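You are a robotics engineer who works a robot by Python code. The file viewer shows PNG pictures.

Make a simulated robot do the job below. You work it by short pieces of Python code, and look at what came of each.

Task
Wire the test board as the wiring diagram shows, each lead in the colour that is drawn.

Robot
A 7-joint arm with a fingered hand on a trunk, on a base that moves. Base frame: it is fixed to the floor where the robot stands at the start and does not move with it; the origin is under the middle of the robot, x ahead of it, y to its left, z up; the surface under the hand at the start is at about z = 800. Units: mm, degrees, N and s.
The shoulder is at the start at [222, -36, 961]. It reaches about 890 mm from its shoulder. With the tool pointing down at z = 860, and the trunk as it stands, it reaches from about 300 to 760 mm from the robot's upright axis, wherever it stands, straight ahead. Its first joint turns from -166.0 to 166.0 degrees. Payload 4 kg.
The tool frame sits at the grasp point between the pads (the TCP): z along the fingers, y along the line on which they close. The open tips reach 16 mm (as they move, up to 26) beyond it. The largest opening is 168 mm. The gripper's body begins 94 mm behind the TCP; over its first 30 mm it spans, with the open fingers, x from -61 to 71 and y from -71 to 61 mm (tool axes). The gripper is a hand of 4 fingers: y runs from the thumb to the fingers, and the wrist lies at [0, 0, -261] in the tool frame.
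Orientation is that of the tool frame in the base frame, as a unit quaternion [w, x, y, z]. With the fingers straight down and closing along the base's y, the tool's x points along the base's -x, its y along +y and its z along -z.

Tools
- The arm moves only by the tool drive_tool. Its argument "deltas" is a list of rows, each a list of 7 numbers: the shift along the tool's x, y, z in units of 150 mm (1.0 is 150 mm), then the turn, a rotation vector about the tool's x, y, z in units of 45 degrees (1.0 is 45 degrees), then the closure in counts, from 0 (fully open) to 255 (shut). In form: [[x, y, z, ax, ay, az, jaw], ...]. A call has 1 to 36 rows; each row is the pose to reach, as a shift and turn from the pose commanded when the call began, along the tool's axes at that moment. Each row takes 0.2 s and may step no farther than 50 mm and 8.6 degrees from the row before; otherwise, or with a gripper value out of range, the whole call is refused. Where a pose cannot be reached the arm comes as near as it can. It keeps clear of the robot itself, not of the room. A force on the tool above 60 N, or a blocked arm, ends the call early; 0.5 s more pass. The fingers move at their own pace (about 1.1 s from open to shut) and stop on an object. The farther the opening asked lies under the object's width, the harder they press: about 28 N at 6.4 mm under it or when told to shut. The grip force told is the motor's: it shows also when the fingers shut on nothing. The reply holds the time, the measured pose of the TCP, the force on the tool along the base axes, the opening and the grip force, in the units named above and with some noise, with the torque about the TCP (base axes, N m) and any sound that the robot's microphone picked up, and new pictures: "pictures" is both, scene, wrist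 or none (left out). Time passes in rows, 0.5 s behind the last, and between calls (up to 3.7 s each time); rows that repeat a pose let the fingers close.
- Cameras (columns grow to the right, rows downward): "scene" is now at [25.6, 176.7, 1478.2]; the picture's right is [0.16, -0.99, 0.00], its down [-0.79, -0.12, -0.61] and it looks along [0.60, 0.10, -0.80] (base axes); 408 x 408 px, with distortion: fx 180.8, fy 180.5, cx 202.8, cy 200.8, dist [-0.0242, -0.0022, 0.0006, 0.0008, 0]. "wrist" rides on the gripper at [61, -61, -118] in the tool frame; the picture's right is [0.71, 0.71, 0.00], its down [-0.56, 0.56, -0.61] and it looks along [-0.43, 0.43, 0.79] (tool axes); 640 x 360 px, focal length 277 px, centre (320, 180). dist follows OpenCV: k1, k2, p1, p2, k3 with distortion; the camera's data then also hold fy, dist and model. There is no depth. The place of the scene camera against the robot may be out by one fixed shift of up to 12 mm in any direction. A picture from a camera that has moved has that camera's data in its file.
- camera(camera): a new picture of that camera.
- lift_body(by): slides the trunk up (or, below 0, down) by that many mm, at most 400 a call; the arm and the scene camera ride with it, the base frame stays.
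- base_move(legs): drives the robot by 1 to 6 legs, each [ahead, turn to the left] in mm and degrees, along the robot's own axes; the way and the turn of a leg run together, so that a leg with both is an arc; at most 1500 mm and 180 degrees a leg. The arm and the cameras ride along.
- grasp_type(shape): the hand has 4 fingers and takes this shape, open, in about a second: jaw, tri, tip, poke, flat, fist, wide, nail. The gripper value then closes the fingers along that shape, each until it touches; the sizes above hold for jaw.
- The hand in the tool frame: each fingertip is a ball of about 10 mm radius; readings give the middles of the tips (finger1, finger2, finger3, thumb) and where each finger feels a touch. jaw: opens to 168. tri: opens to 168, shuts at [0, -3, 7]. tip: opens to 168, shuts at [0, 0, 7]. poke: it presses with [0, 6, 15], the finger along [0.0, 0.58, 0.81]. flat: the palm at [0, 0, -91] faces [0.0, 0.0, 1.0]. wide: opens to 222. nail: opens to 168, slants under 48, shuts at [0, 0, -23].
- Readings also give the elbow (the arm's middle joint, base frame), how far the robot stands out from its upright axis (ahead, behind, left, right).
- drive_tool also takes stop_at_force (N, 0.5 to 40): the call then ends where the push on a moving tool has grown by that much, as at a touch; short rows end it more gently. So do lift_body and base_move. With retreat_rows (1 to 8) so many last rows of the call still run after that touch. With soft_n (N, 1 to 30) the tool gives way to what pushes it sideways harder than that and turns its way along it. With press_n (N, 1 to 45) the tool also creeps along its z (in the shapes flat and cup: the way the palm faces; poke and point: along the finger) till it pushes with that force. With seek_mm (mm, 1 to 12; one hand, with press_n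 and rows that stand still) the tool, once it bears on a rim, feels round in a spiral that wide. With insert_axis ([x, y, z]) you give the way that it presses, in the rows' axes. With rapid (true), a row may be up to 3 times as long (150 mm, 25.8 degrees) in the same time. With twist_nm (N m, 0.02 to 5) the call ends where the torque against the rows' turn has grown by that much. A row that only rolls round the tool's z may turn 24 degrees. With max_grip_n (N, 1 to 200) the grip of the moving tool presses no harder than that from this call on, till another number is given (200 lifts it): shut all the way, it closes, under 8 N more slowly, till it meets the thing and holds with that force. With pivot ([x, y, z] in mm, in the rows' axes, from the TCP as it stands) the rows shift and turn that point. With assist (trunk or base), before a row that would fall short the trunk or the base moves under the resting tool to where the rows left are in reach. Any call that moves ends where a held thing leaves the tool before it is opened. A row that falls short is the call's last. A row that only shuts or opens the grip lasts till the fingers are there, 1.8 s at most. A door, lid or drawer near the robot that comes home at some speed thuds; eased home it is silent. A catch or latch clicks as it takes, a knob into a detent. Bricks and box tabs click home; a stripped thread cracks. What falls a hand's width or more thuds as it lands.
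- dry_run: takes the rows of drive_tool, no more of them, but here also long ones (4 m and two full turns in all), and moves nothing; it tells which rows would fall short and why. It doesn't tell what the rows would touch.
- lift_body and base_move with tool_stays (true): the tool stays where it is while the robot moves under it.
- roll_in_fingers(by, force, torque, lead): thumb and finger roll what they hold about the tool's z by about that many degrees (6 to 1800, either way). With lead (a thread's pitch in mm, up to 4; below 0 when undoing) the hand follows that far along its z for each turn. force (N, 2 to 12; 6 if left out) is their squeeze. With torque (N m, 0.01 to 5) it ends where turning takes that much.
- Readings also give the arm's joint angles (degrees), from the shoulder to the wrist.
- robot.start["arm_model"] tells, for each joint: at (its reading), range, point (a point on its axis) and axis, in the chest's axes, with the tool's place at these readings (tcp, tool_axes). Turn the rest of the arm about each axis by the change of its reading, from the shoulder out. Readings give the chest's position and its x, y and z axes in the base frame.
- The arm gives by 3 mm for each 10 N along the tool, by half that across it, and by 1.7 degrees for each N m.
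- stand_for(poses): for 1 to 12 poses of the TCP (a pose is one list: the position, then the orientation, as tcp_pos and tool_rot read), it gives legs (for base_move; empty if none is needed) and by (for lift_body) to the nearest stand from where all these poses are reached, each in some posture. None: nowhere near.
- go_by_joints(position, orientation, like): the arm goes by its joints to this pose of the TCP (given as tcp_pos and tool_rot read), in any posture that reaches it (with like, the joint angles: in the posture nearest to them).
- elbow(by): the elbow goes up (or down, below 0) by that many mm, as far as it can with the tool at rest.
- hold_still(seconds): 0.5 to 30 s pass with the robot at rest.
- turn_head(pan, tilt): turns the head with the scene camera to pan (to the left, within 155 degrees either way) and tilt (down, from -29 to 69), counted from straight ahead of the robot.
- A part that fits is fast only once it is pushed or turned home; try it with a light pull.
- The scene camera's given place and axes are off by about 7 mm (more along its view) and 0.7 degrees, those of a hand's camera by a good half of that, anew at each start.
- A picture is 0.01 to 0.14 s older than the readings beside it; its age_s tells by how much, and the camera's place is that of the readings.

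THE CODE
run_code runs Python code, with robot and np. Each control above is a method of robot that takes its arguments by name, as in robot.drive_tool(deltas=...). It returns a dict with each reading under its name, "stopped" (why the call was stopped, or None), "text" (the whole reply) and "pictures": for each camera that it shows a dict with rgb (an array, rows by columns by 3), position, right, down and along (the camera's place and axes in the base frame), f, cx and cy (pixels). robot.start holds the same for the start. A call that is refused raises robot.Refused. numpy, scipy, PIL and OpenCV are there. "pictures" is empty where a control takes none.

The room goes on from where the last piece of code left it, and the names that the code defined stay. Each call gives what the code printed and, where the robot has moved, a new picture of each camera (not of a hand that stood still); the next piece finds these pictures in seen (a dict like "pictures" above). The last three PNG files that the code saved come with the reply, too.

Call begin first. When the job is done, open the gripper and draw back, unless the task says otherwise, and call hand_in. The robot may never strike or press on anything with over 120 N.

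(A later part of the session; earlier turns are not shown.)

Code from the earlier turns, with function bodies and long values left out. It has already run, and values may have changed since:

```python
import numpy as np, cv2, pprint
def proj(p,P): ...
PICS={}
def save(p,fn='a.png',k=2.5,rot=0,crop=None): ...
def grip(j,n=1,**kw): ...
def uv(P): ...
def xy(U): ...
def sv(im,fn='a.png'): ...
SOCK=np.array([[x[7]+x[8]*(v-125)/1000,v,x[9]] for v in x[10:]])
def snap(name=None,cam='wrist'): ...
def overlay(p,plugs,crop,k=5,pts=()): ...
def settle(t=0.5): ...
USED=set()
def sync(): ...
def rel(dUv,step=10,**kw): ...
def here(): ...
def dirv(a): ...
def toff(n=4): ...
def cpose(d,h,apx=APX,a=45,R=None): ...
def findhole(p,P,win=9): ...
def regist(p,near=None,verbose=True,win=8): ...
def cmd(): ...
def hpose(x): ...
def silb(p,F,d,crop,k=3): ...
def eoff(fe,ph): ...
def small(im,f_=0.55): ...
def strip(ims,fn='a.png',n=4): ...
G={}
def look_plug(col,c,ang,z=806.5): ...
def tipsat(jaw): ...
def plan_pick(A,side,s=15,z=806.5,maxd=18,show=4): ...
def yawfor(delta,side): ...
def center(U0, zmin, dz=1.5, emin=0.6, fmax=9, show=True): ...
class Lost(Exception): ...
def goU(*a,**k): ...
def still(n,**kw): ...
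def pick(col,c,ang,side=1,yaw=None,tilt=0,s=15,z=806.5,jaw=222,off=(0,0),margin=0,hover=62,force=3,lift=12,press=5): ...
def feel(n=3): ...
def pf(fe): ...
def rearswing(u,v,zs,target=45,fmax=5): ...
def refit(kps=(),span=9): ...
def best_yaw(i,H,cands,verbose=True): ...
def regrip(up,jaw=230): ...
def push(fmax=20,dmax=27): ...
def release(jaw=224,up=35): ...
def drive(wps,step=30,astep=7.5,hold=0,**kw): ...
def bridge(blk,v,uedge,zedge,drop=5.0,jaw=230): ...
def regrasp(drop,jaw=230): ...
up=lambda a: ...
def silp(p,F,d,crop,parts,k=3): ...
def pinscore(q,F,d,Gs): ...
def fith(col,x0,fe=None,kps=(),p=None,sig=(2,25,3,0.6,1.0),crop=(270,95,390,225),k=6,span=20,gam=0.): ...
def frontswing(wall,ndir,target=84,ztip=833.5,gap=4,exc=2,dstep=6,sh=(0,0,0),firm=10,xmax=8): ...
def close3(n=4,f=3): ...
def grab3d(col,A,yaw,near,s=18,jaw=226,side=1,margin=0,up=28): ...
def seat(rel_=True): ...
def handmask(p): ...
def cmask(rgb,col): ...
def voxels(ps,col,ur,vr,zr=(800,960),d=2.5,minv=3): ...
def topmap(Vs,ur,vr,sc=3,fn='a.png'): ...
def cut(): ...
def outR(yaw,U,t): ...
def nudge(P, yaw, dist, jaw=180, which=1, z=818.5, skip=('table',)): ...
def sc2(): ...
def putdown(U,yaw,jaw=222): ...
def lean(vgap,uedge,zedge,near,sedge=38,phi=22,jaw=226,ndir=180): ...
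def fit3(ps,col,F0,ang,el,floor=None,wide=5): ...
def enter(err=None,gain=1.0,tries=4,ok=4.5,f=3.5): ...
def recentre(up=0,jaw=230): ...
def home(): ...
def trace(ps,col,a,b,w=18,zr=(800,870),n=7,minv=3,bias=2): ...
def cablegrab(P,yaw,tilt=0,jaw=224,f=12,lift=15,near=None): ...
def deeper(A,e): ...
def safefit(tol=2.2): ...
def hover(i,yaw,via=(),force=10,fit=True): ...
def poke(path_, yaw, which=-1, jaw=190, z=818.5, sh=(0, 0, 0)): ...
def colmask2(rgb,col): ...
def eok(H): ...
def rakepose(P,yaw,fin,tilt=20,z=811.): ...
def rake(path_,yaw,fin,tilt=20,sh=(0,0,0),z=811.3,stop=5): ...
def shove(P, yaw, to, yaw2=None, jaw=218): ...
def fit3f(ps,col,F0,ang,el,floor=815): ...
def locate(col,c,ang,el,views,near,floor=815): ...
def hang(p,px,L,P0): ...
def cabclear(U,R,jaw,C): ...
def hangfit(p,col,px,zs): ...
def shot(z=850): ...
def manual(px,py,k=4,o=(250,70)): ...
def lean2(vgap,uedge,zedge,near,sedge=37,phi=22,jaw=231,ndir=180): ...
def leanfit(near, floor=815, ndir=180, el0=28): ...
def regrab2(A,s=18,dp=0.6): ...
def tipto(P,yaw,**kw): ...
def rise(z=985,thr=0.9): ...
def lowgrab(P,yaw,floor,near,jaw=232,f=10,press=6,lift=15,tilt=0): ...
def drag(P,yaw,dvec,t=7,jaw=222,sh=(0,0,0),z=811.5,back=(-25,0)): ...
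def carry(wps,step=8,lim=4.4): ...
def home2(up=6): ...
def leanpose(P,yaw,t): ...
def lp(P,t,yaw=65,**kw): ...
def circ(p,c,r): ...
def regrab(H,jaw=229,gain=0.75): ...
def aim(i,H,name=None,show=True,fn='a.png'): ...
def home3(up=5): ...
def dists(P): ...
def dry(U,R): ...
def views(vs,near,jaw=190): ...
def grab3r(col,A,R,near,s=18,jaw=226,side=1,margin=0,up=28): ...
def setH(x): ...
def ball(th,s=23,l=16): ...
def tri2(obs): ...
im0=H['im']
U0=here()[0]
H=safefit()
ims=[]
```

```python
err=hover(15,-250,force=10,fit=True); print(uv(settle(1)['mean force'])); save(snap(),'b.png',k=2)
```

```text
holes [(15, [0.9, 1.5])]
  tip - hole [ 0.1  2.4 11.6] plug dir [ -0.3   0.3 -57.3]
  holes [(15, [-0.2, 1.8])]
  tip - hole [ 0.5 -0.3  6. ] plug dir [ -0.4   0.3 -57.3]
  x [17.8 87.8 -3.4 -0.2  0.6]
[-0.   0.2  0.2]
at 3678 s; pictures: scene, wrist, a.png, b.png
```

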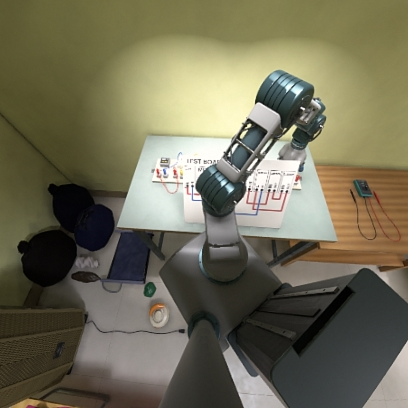

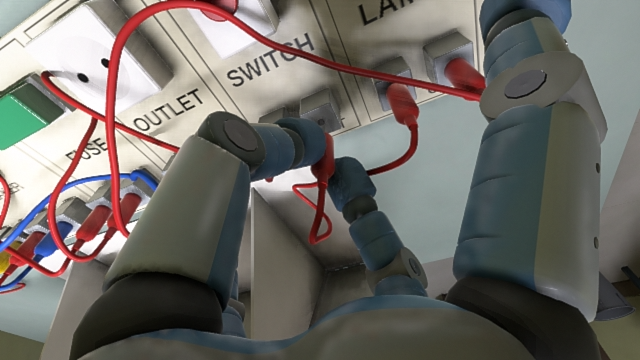

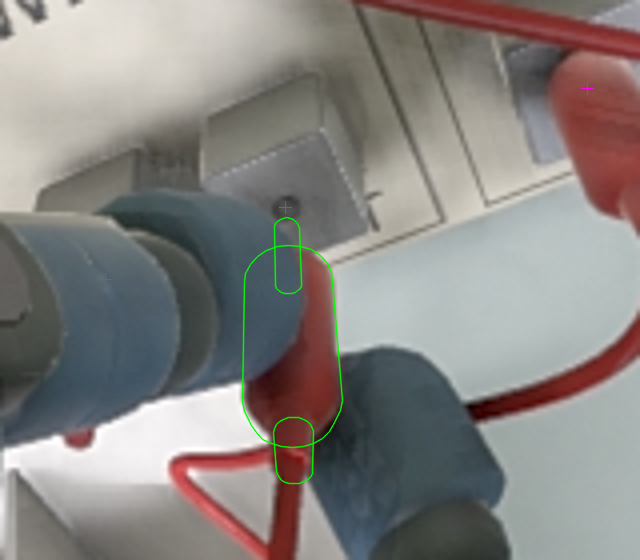

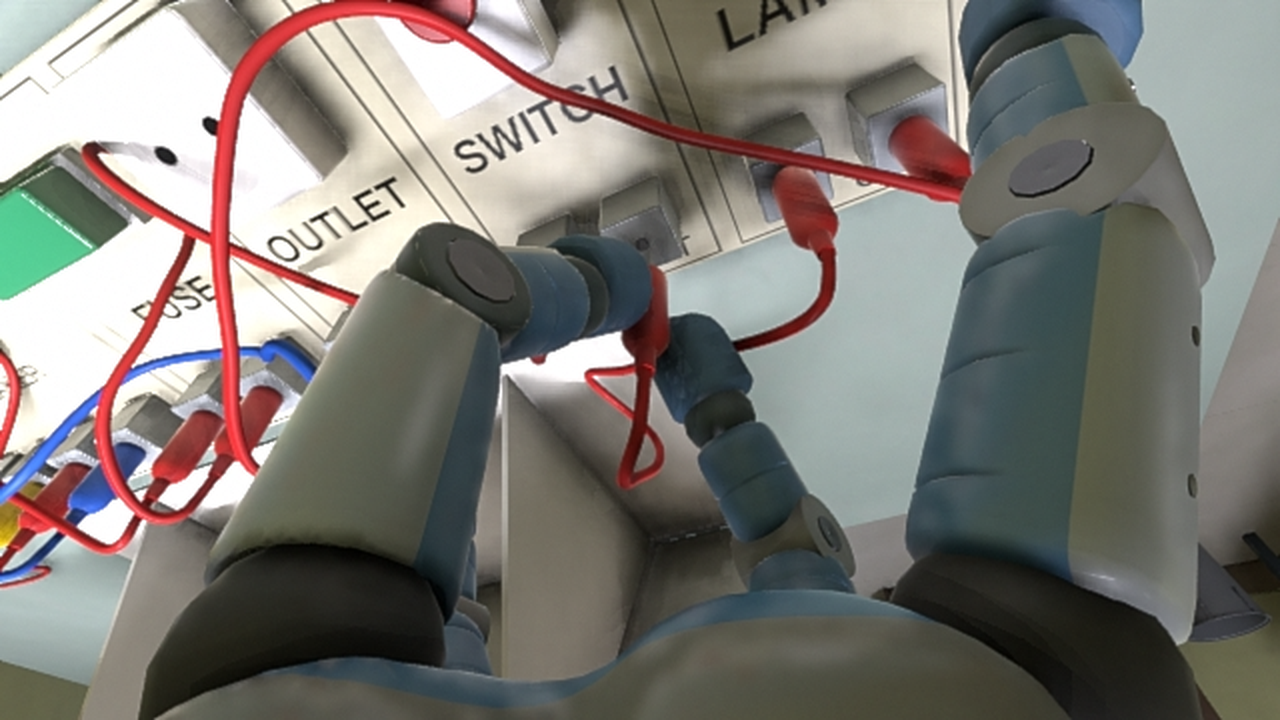

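```python
d=enter(err=None,tries=1,ok=2.5)
```

```text
STOPPED stopped in row 17: the force on the tool changed by as much as was ask
  depth 4.3 F [0.5 0.6 0.1] off [ 0.7 -0.5] y -0.1 chord 12.9 dist 25.1 zc 6.7
  holes []
  using last offset [-0.2  1.8  0. ]
  tip - hole [ 0.   0.2 -5. ] plug dir [ -0.3   0.1 -57.3]
at 3683 s; pictures: scene, wrist, a.png
```

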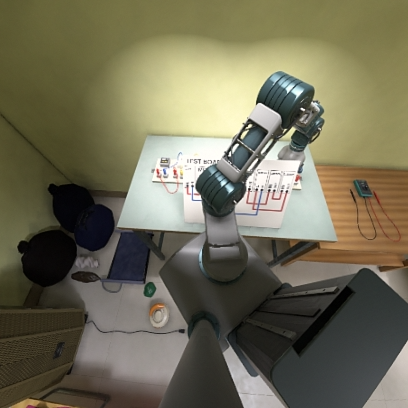

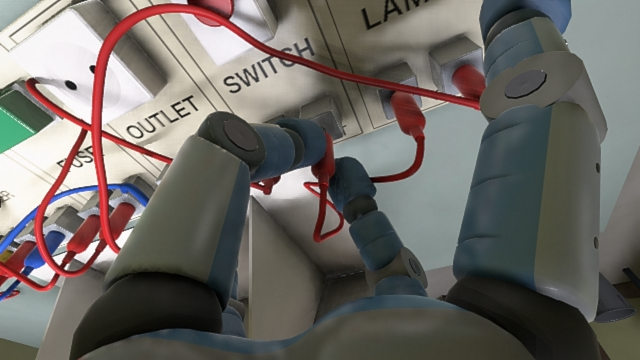

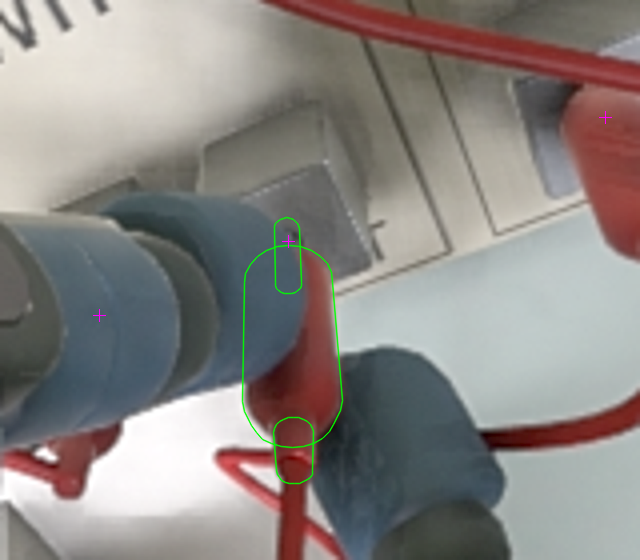

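```python
grip(255,n=6,max_grip_n=12); log=push(fmax=6,dmax=9.5); im0=cut()
if log[-1][1]>7 and log[-1][2]<7:
    ok=home(); print('home',ok)
    if ok: print('rise',rise(985))
save(snap(),'a.png',k=2)
```

```text
push (cmd depth, depth, Fz, Fside) [(6.3, 4.4, 2.7, 0.3), (8.3, 7.9, 3.2, 0.3), (10.3, 9.0, 3.0, 0.1)]
  touch [None, [0.0, 7.2, 7.6], None, [0.5, -5.7, 6.4]]
  push (cmd depth, depth, Fz, Fside) [(12.3, 9.4, 5.0, 0.6), (14.3, 11.2, 7.9, 0.6), (16.3, 11.6, 10.6, 0.7), (18.3, 15.6, 8.3, 0.3), (20.3, 15.8, 10.4, 1.1), (22.3, 16.1, 14.2, 1.5), (24.3, 15.7, 16.9, 1.9), (26.3, 16.1, 21.2, 2.9)]
  touch [None, [-0.6, 5.1, 6.0], None, [0.0, -6.4, 6.7]]
home False
at 3695 s; pictures: scene, wrist, a.png
```

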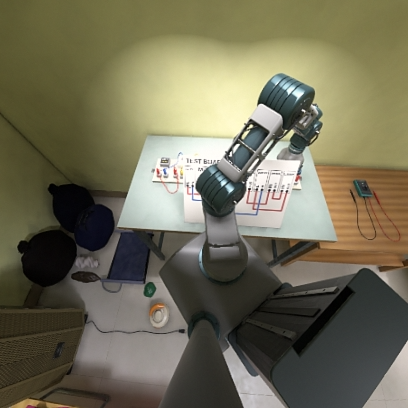

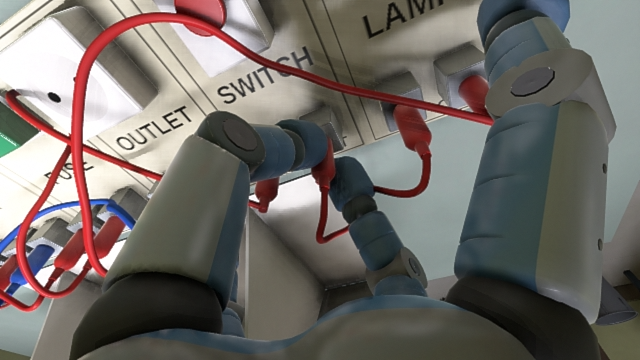

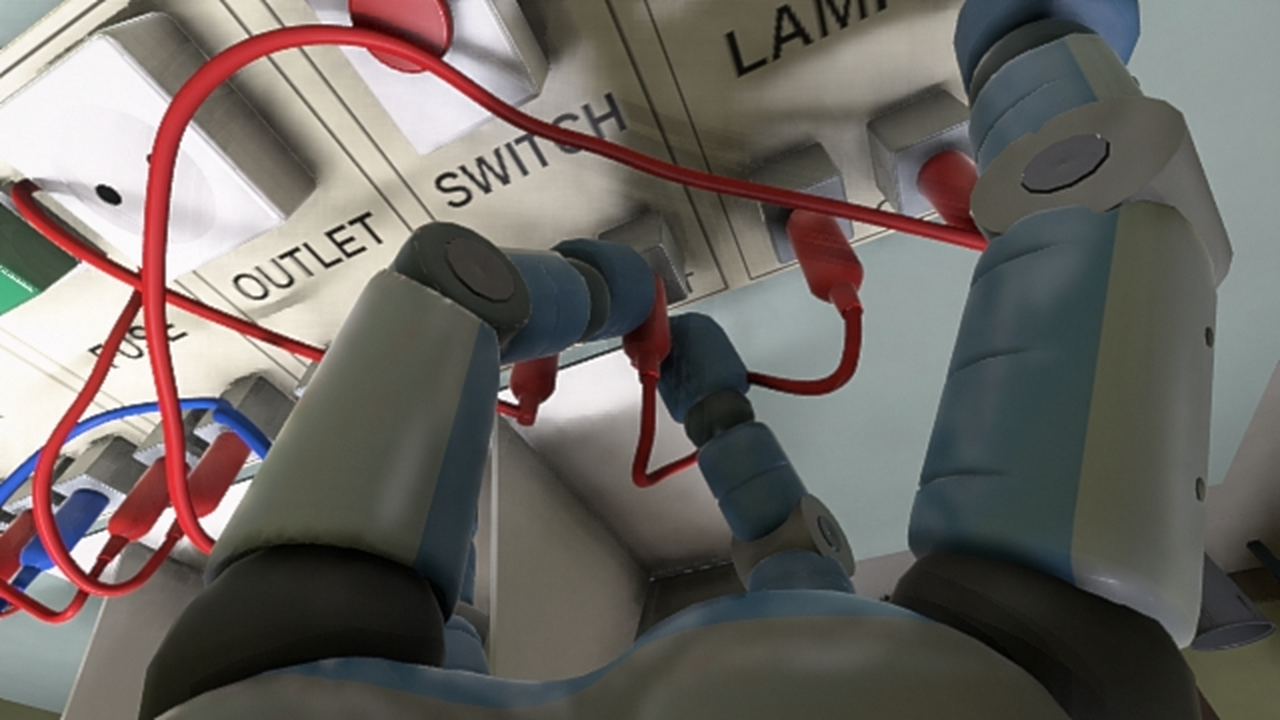

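```python
release(); sync(); print('rise',rise(985)); save(snap(),'a.png',k=2); print(sorted(USED))
```

```text
t 3698.9 U [ 594.6 -131.9  896.4] yaw 109.9 zaxis [ -4.3   1.1 -57.1] F [-0.4  0.1  0.1] gap 36.5 gf 0.2 J [31.6, 55.2, 30.8, 99.0, 4.1, 53.9, 109.1] trunk 1.0 [(15.7, 'plugs', 'f3'), (30.4, 'lamp', 'f0')]
rise True
[0, 1, 2, 3, 4, 5, 6, 7, 8, 9, 10, 11, 12, 13, 14, 15, 16, 17]
at 3707 s; pictures: scene, wrist, b.png, a.png
```

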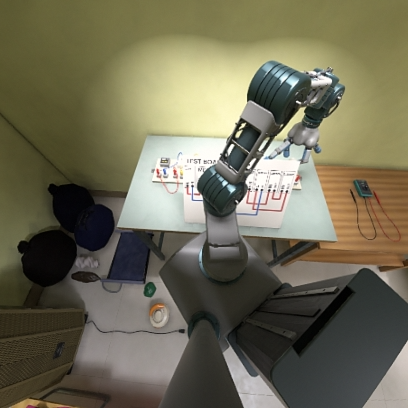

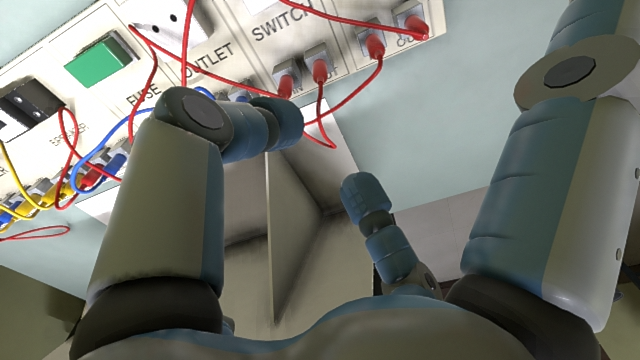

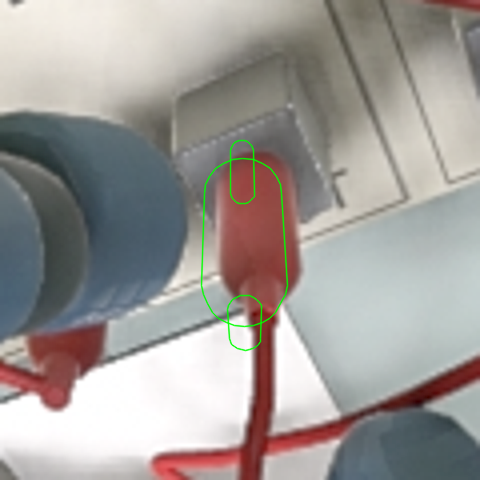

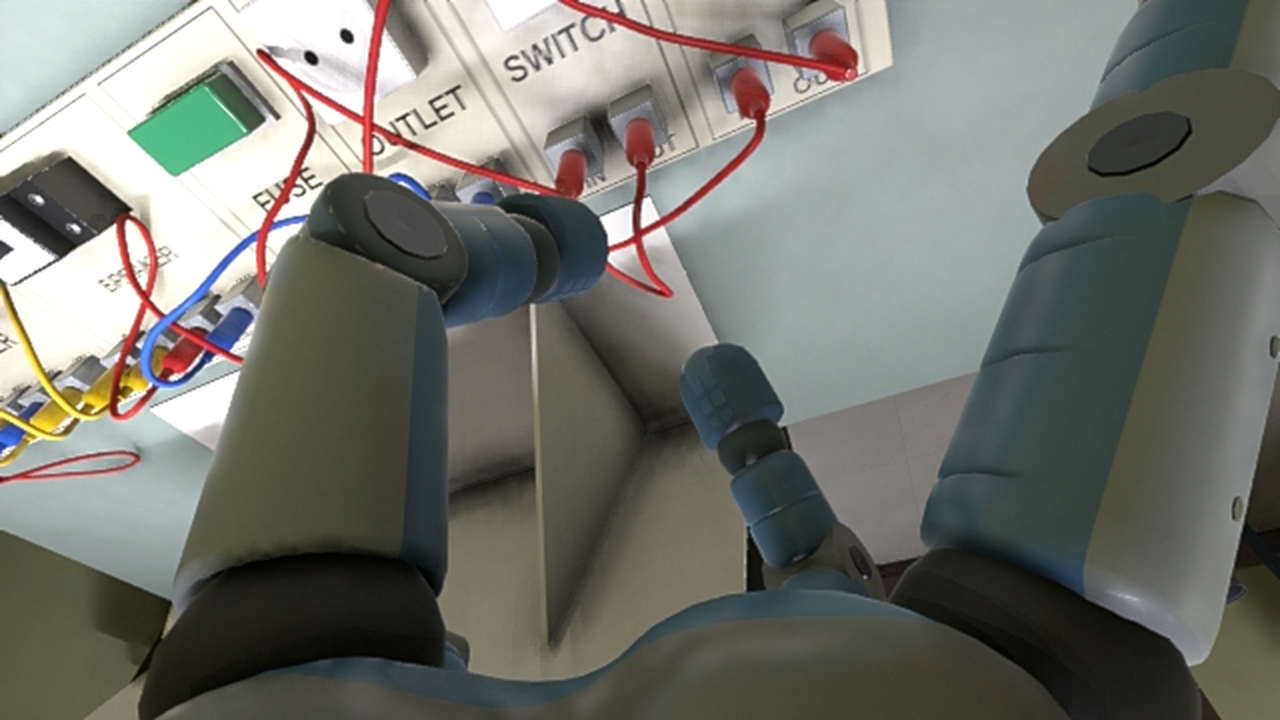

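```python
goU([660,-135,1010],-250,step=15,margin=4); goU([720,-135,1010],-190,step=15,astep=7,margin=4); goU([770,-150,1000],-125,step=15,astep=7,margin=4); grip(200)
VER=[]
for v in (-190,-130,-60,10,80,150,220,290,360,430):
    z=935 if v<-100 else 905
    U=[770 if v<-100 or v>400 else 785,v,z]
    try:
        r=goU(U,-128,step=18,astep=7,hold=2,margin=6); VER.append(snap()); print(U,uv(r['mean force']))
    except RuntimeError as e: print(U,e)
ims=[p['rgb'][:200,:320] for p in VER]
while len(ims)%4: ims.append(ims[0]*0)
sv(np.vstack([np.hstack(ims[i:i+4]) for i in range(0,len(ims),4)]))
```

```text
[770, -190, 935] [ 0.3 -0.1 -0.3]
[770, -130, 935] [-0.1  0.4  0.1]
[785, -60, 905] [ 0.6  0.  -0.2]
[785, 10, 905] [-0.2  0.4  0.3]
[785, 80, 905] [0.1 0.3 0.2]
[785, 150, 905] [ 0.1  0.1 -0.2]
[785, 220, 905] [-0.   0.5  0.8]
[785, 290, 905] [ 0.9  0.4 -0.3]
[785, 360, 905] [-0.1  0.1  0.2]
[770, 430, 905] [0.1 0.1 0.3]
at 3727 s; pictures: scene, wrist, a.png
```

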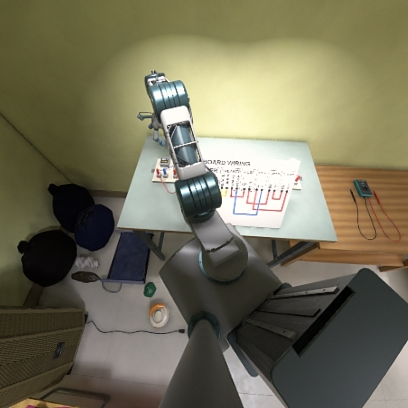

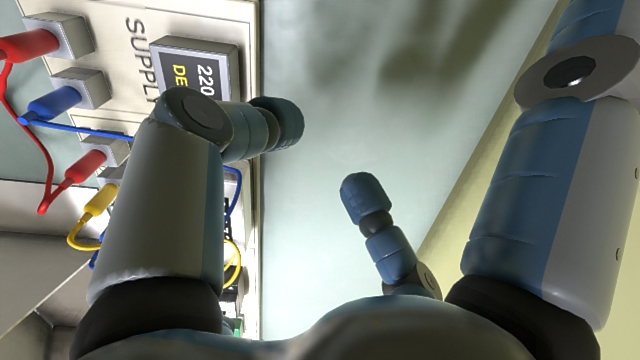

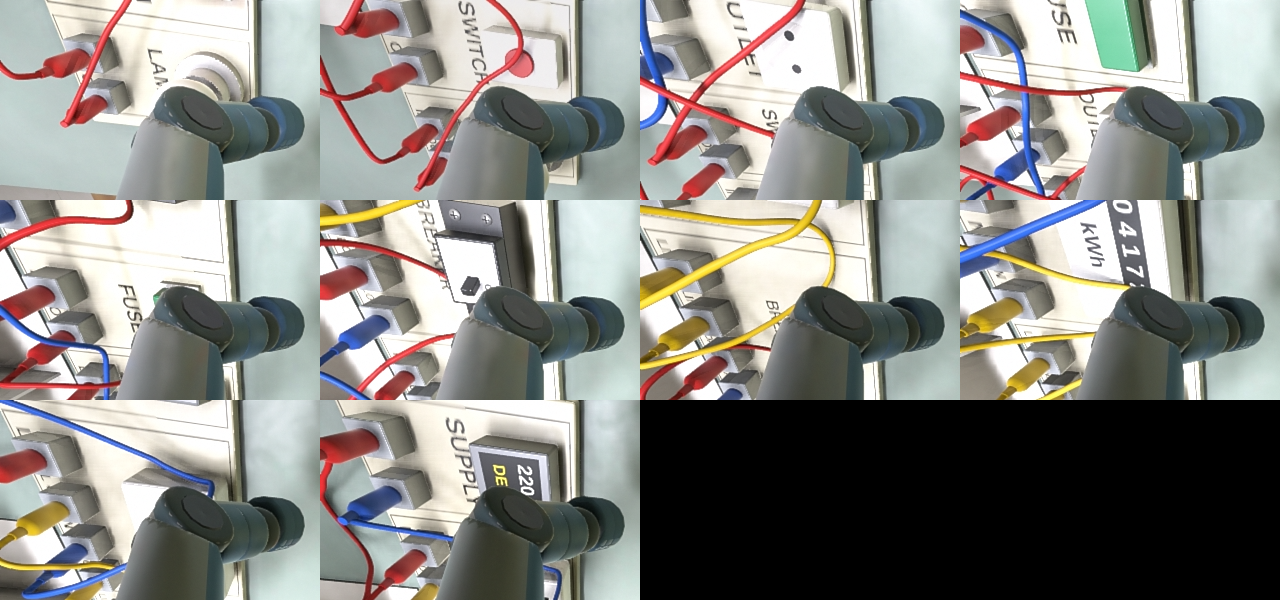

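```python
tiles=[]
for i in range(18):
    best=None
    for p in VER:
        q=proj(p,xy(np.array([SOCK[i],SOCK[i]+[0,0,40],SOCK[i]+[11,-11,0],SOCK[i]+[11,11,0]])))
        m=min(q[:,0].min(),q[:,1].min(),150-0.2*q[:,1].max()-q[:,0].max()+25,230-q[:,1].max())
        sc=min(m,6)-0.03*abs(q[0,1]-90)
        if best is None or sc>best[0]: best=(sc,p,q)
    _,p,q=best; c=(q[0]*0.62+q[1]*0.38); x0=int(np.clip(c[0]-55,0,530)); y0=int(np.clip(c[1]-45,0,270)); crop=(x0,y0,x0+110,y0+90)
    im=overlay(p,[(xy(SOCK[i]),np.array([0,0,-1.]))],crop,k=3).copy()
    sq=proj(p,xy(np.array([SOCK[i]+[a*11,b*11,0] for a,b in ((1,1),(1,-1),(-1,-1),(-1,1))])))
    cv2.polylines(im,[((sq-[x0,y0])*3).astype(np.int32)],True,(255,0,255),1); cv2.putText(im,str(i),(290,260),0,0.7,(0,0,0),2); tiles.append(im)
sv(np.vstack([np.hstack(tiles[i:i+3]) for i in range(0,9,3)]),'a.png'); sv(np.vstack([np.hstack(tiles[i:i+3]) for i in range(9,18,3)]),'b.png')
```

```text
at 3727 s; pictures: a.png, b.png
```

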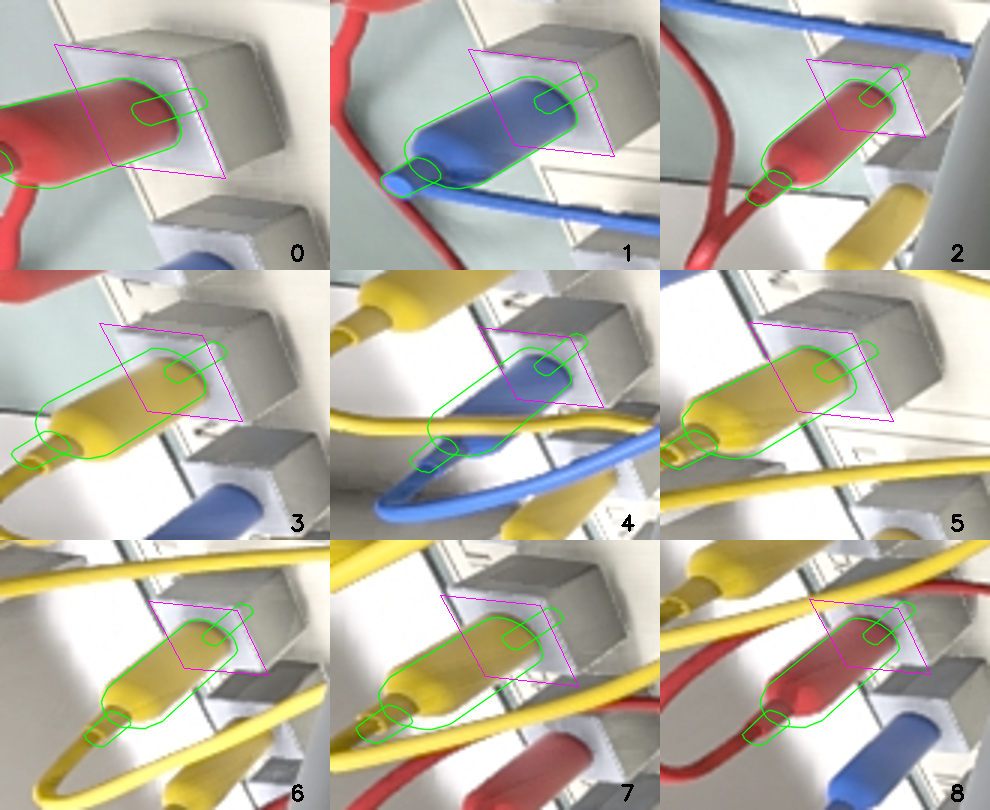

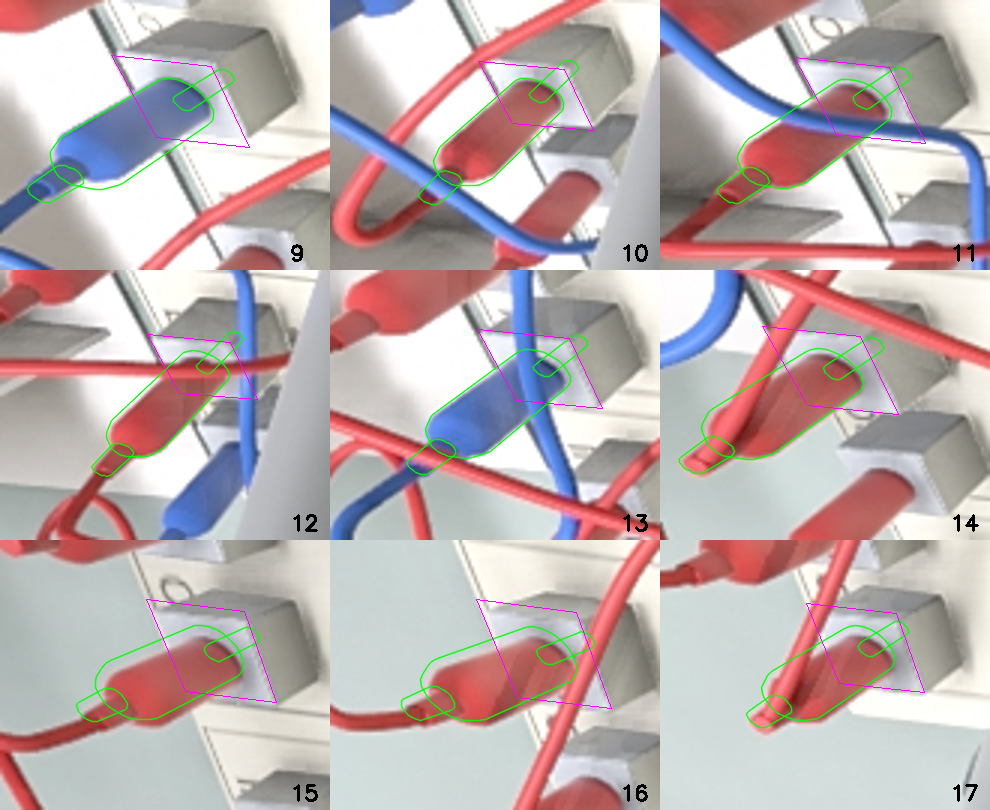

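```python
goU([760,430,1020],-128,step=20,margin=6); goU([720,430,1120],-110,step=20,astep=7,margin=6)
s=snap('sfin','scene'); save(s,'a.png',k=8,crop=(145,135,325,245))
print([k for k in PICS][:80])
```

```text
['w1', 's1', 'w2', 'w3', 'w4', 'w5', 'w6', 'w7', 'sfloor', 'w8', 'w9', 's2', 'c1', 'c2', 'c3', 'c4', 'c5', 'c6', 'c7', 'c8', 'e1', 'e2', 'e3', 'e4', 'e5', 'e6', 'h1', 'h2', 'h3', 'h4', 'e7', 'h5', 'h6', 'h7', 'h8', 'e8', 'e9', 'h9', 'h10', 'h11', 'i1', 'e10', 'i2', 'lp', 'last', 'e11', 'in0', 'm1', 'h12', 'now', 'sc', 'y63', 'in7', 'ov', 't1', 't2', 't3', 'a', 'b', 'in5', 'l1', 'l2', 'in3', 'in6', 'b0', 'in4', 'in1', 'in8', 'in10', 'in9', 'in13', 'in11', 'in14', 'w0', 's0', 'in12', 'in17', 'in16', 'in15', 'sfin']
at 3730 s; pictures: scene, wrist, a.png
```

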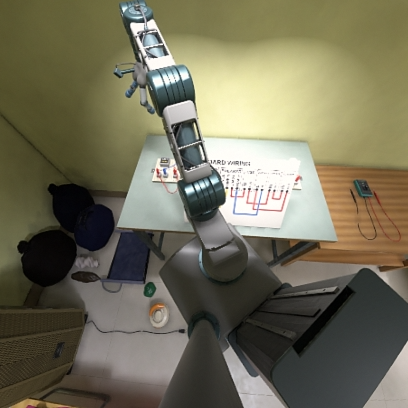

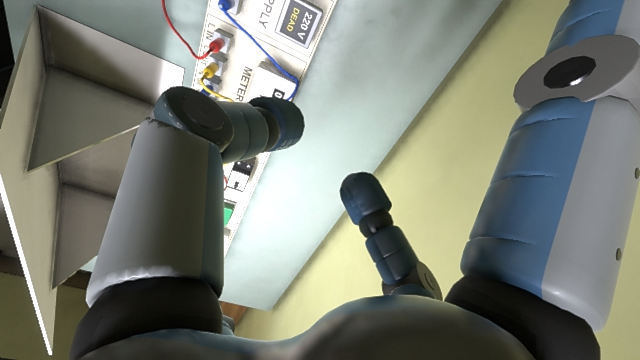

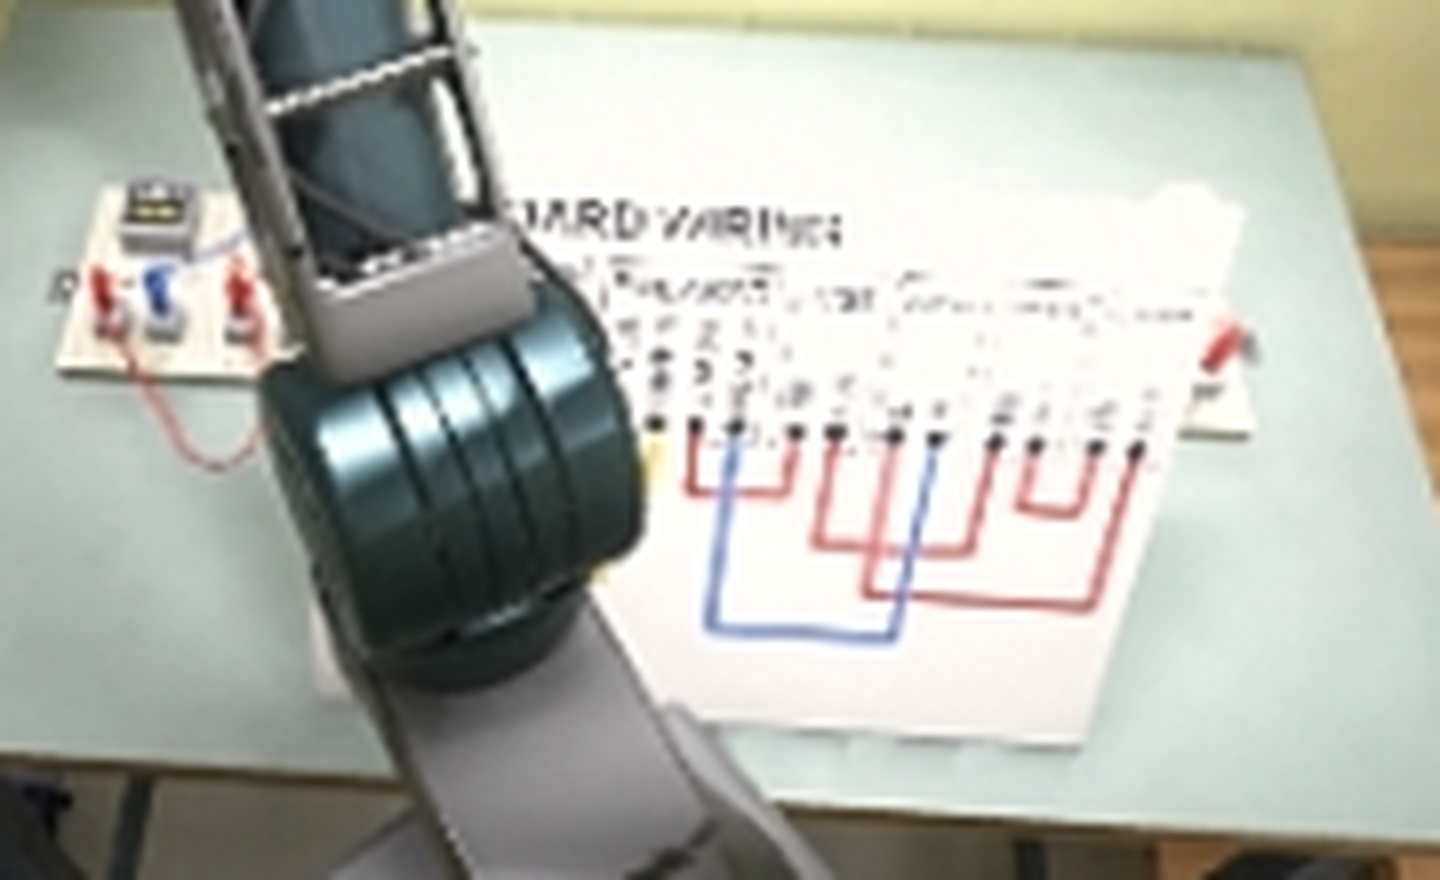

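```python
ks=['w3','w4','w5','w6','w7','w8']
sv(np.vstack([np.hstack([PICS[k]['rgb'] for k in ks[i:i+2]]) for i in range(0,6,2)]),'a.png')
save(PICS['w9'],'b.png',k=2); save(PICS['s2'],'c.png',k=6,crop=(140,120,330,260))
```

```text
at 3730 s; pictures: a.png, b.png, c.png
```

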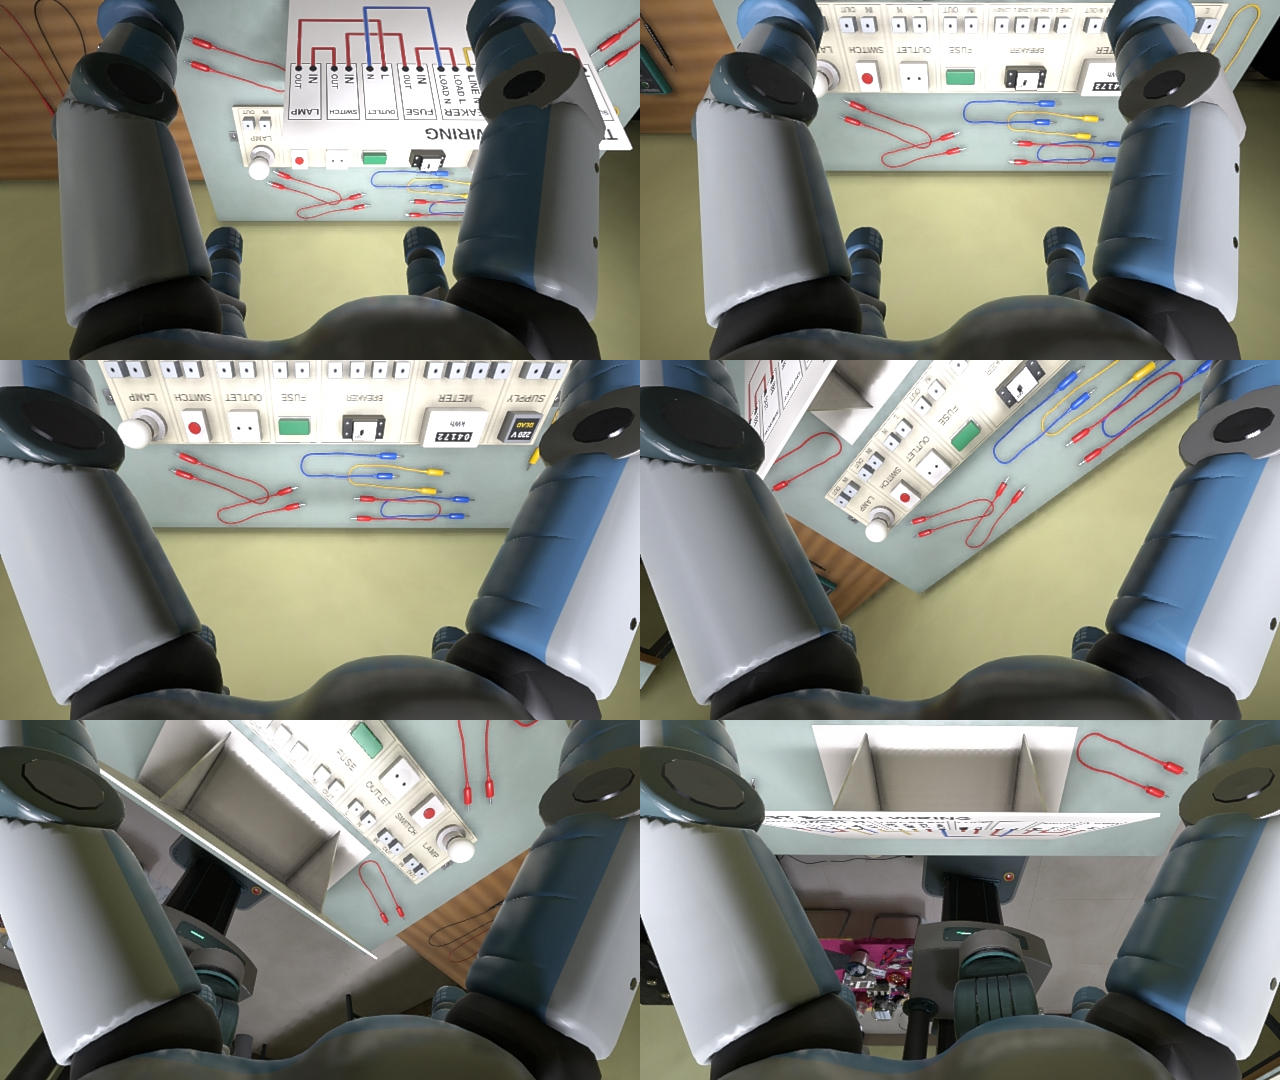

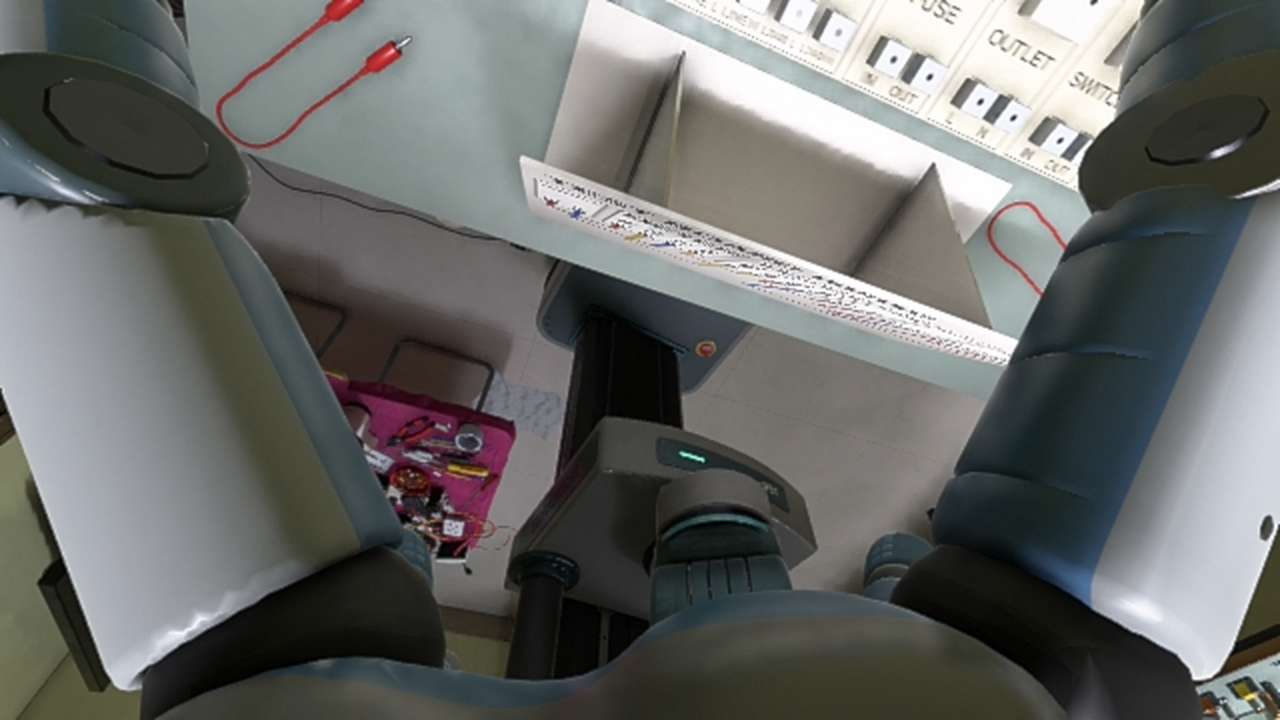

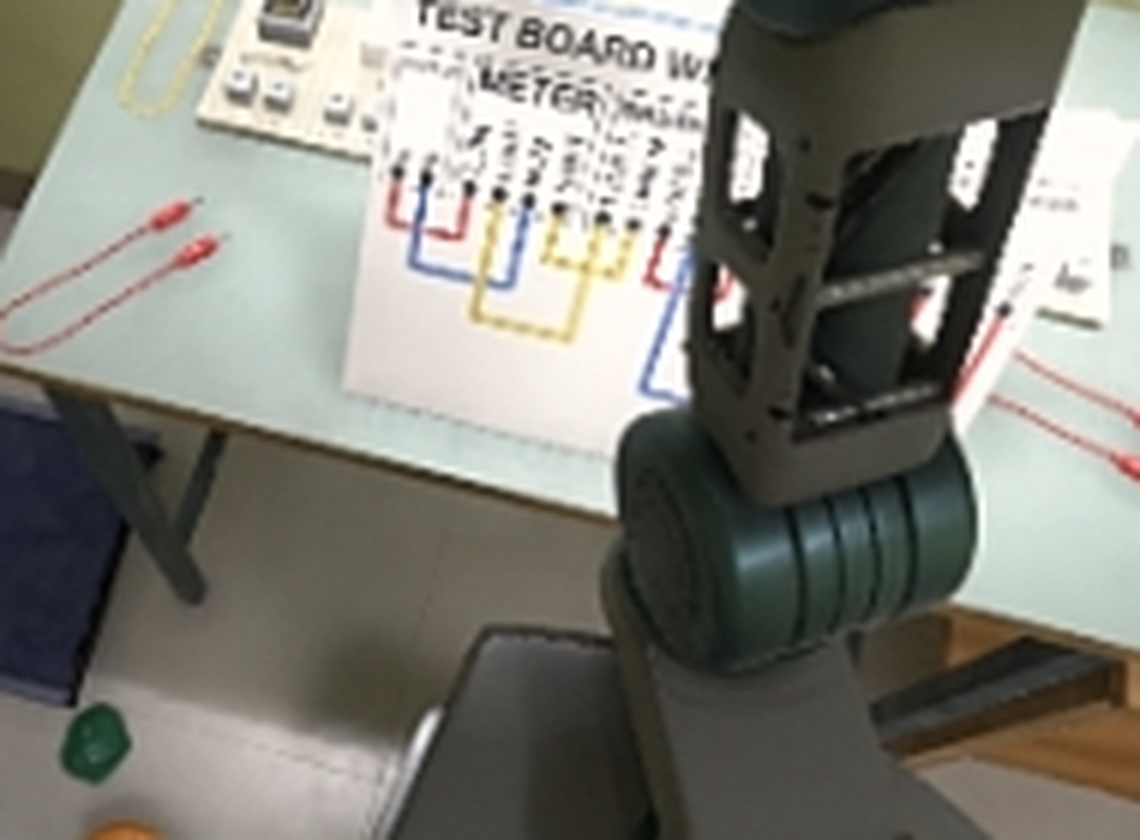

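```python
grip(120); ims=[]
for v in (370,170,-30,-150):
    r=goU([700,v,1090],-60,step=22,astep=7,hold=2,margin=8); p=snap(); ims.append(p['rgb'])
    if v==170: q=proj(p,xy([680,176,860]))[0]; pb=p
sv(np.vstack([np.hstack(ims[:2]),np.hstack(ims[2:])]),'a.png')
goU([690,176,1010],-50,step=20,astep=7,hold=2,margin=8); p=snap(); q=proj(p,xy([680,176,862]))[0].astype(int); save(p,'b.png',k=5,crop=(max(q[0]-80,0),max(q[1]-60,0),q[0]+80,q[1]+60))
goU([690,150,1200],-50,step=22,hold=1,margin=8); grip(0,n=6); r=robot.hold_still(seconds=3); print(r['text'][:600])
```

```text
time_s: 3751.1
tcp_pos: [656.4, 262.7, 1197.1]
tool_rot: [-0.001, 0.348, 0.937, 0.001]
force: [0.8, 0.7, 0.0]
mean force: [-0.04, 0.08, 0.14]
wrist_torque: [-0.04, 0.0, -0.03]
finger_gap: 167.4
grip_force: 0.0
shape: tip
fingertips: [[124.1, -0.1, -12.6], [-0.2, 94.2, 5.8], [-123.8, -0.2, -13.1], [-0.1, -93.7, 6.3]]
joint angles: [41.7, -4.9, 9.1, 67.5, 0.2, 103.5, -37.9]
elbow: [390.8, 209.0, 1356.5]
trunk travel left (down, up): [-589.0, 1.0]
robot x, y, heading: [113.9, 129.3, 48.3]
stands out: [568.0, 258.0, 267.0, 456.0]
chest position: [112.0, 128.0, 1104.0]
chest axes: [[0.6627, 0.7489,
at 3751 s; pictures: scene, wrist, a.png, b.png
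```

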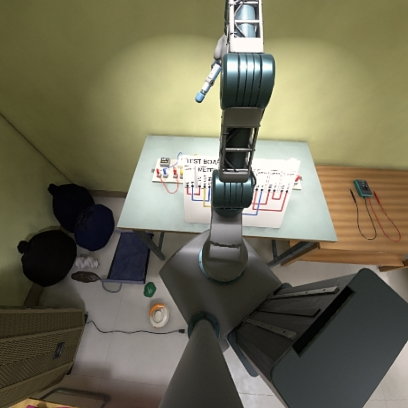

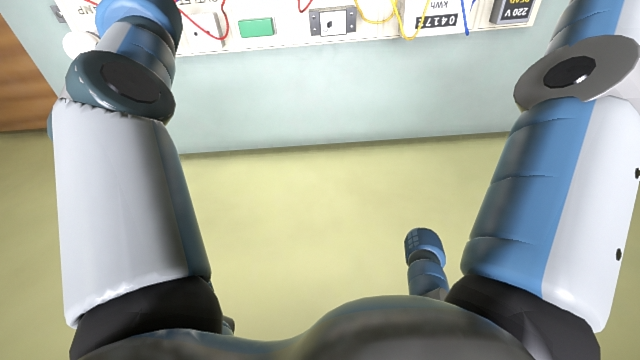

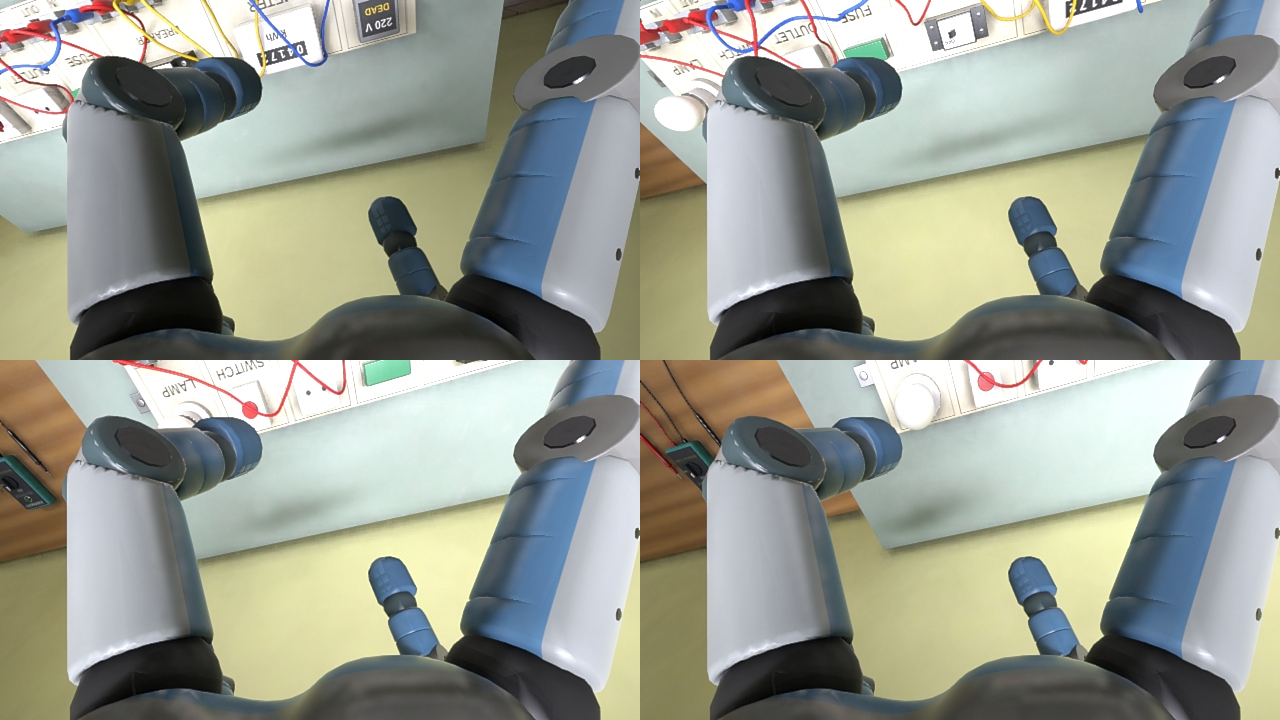

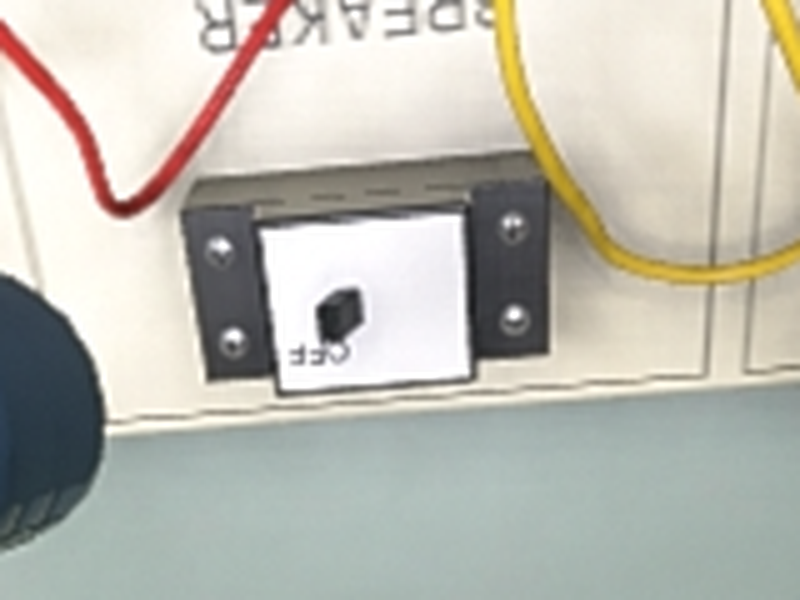

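Request:
hand_in()

```text
Handed in.
```

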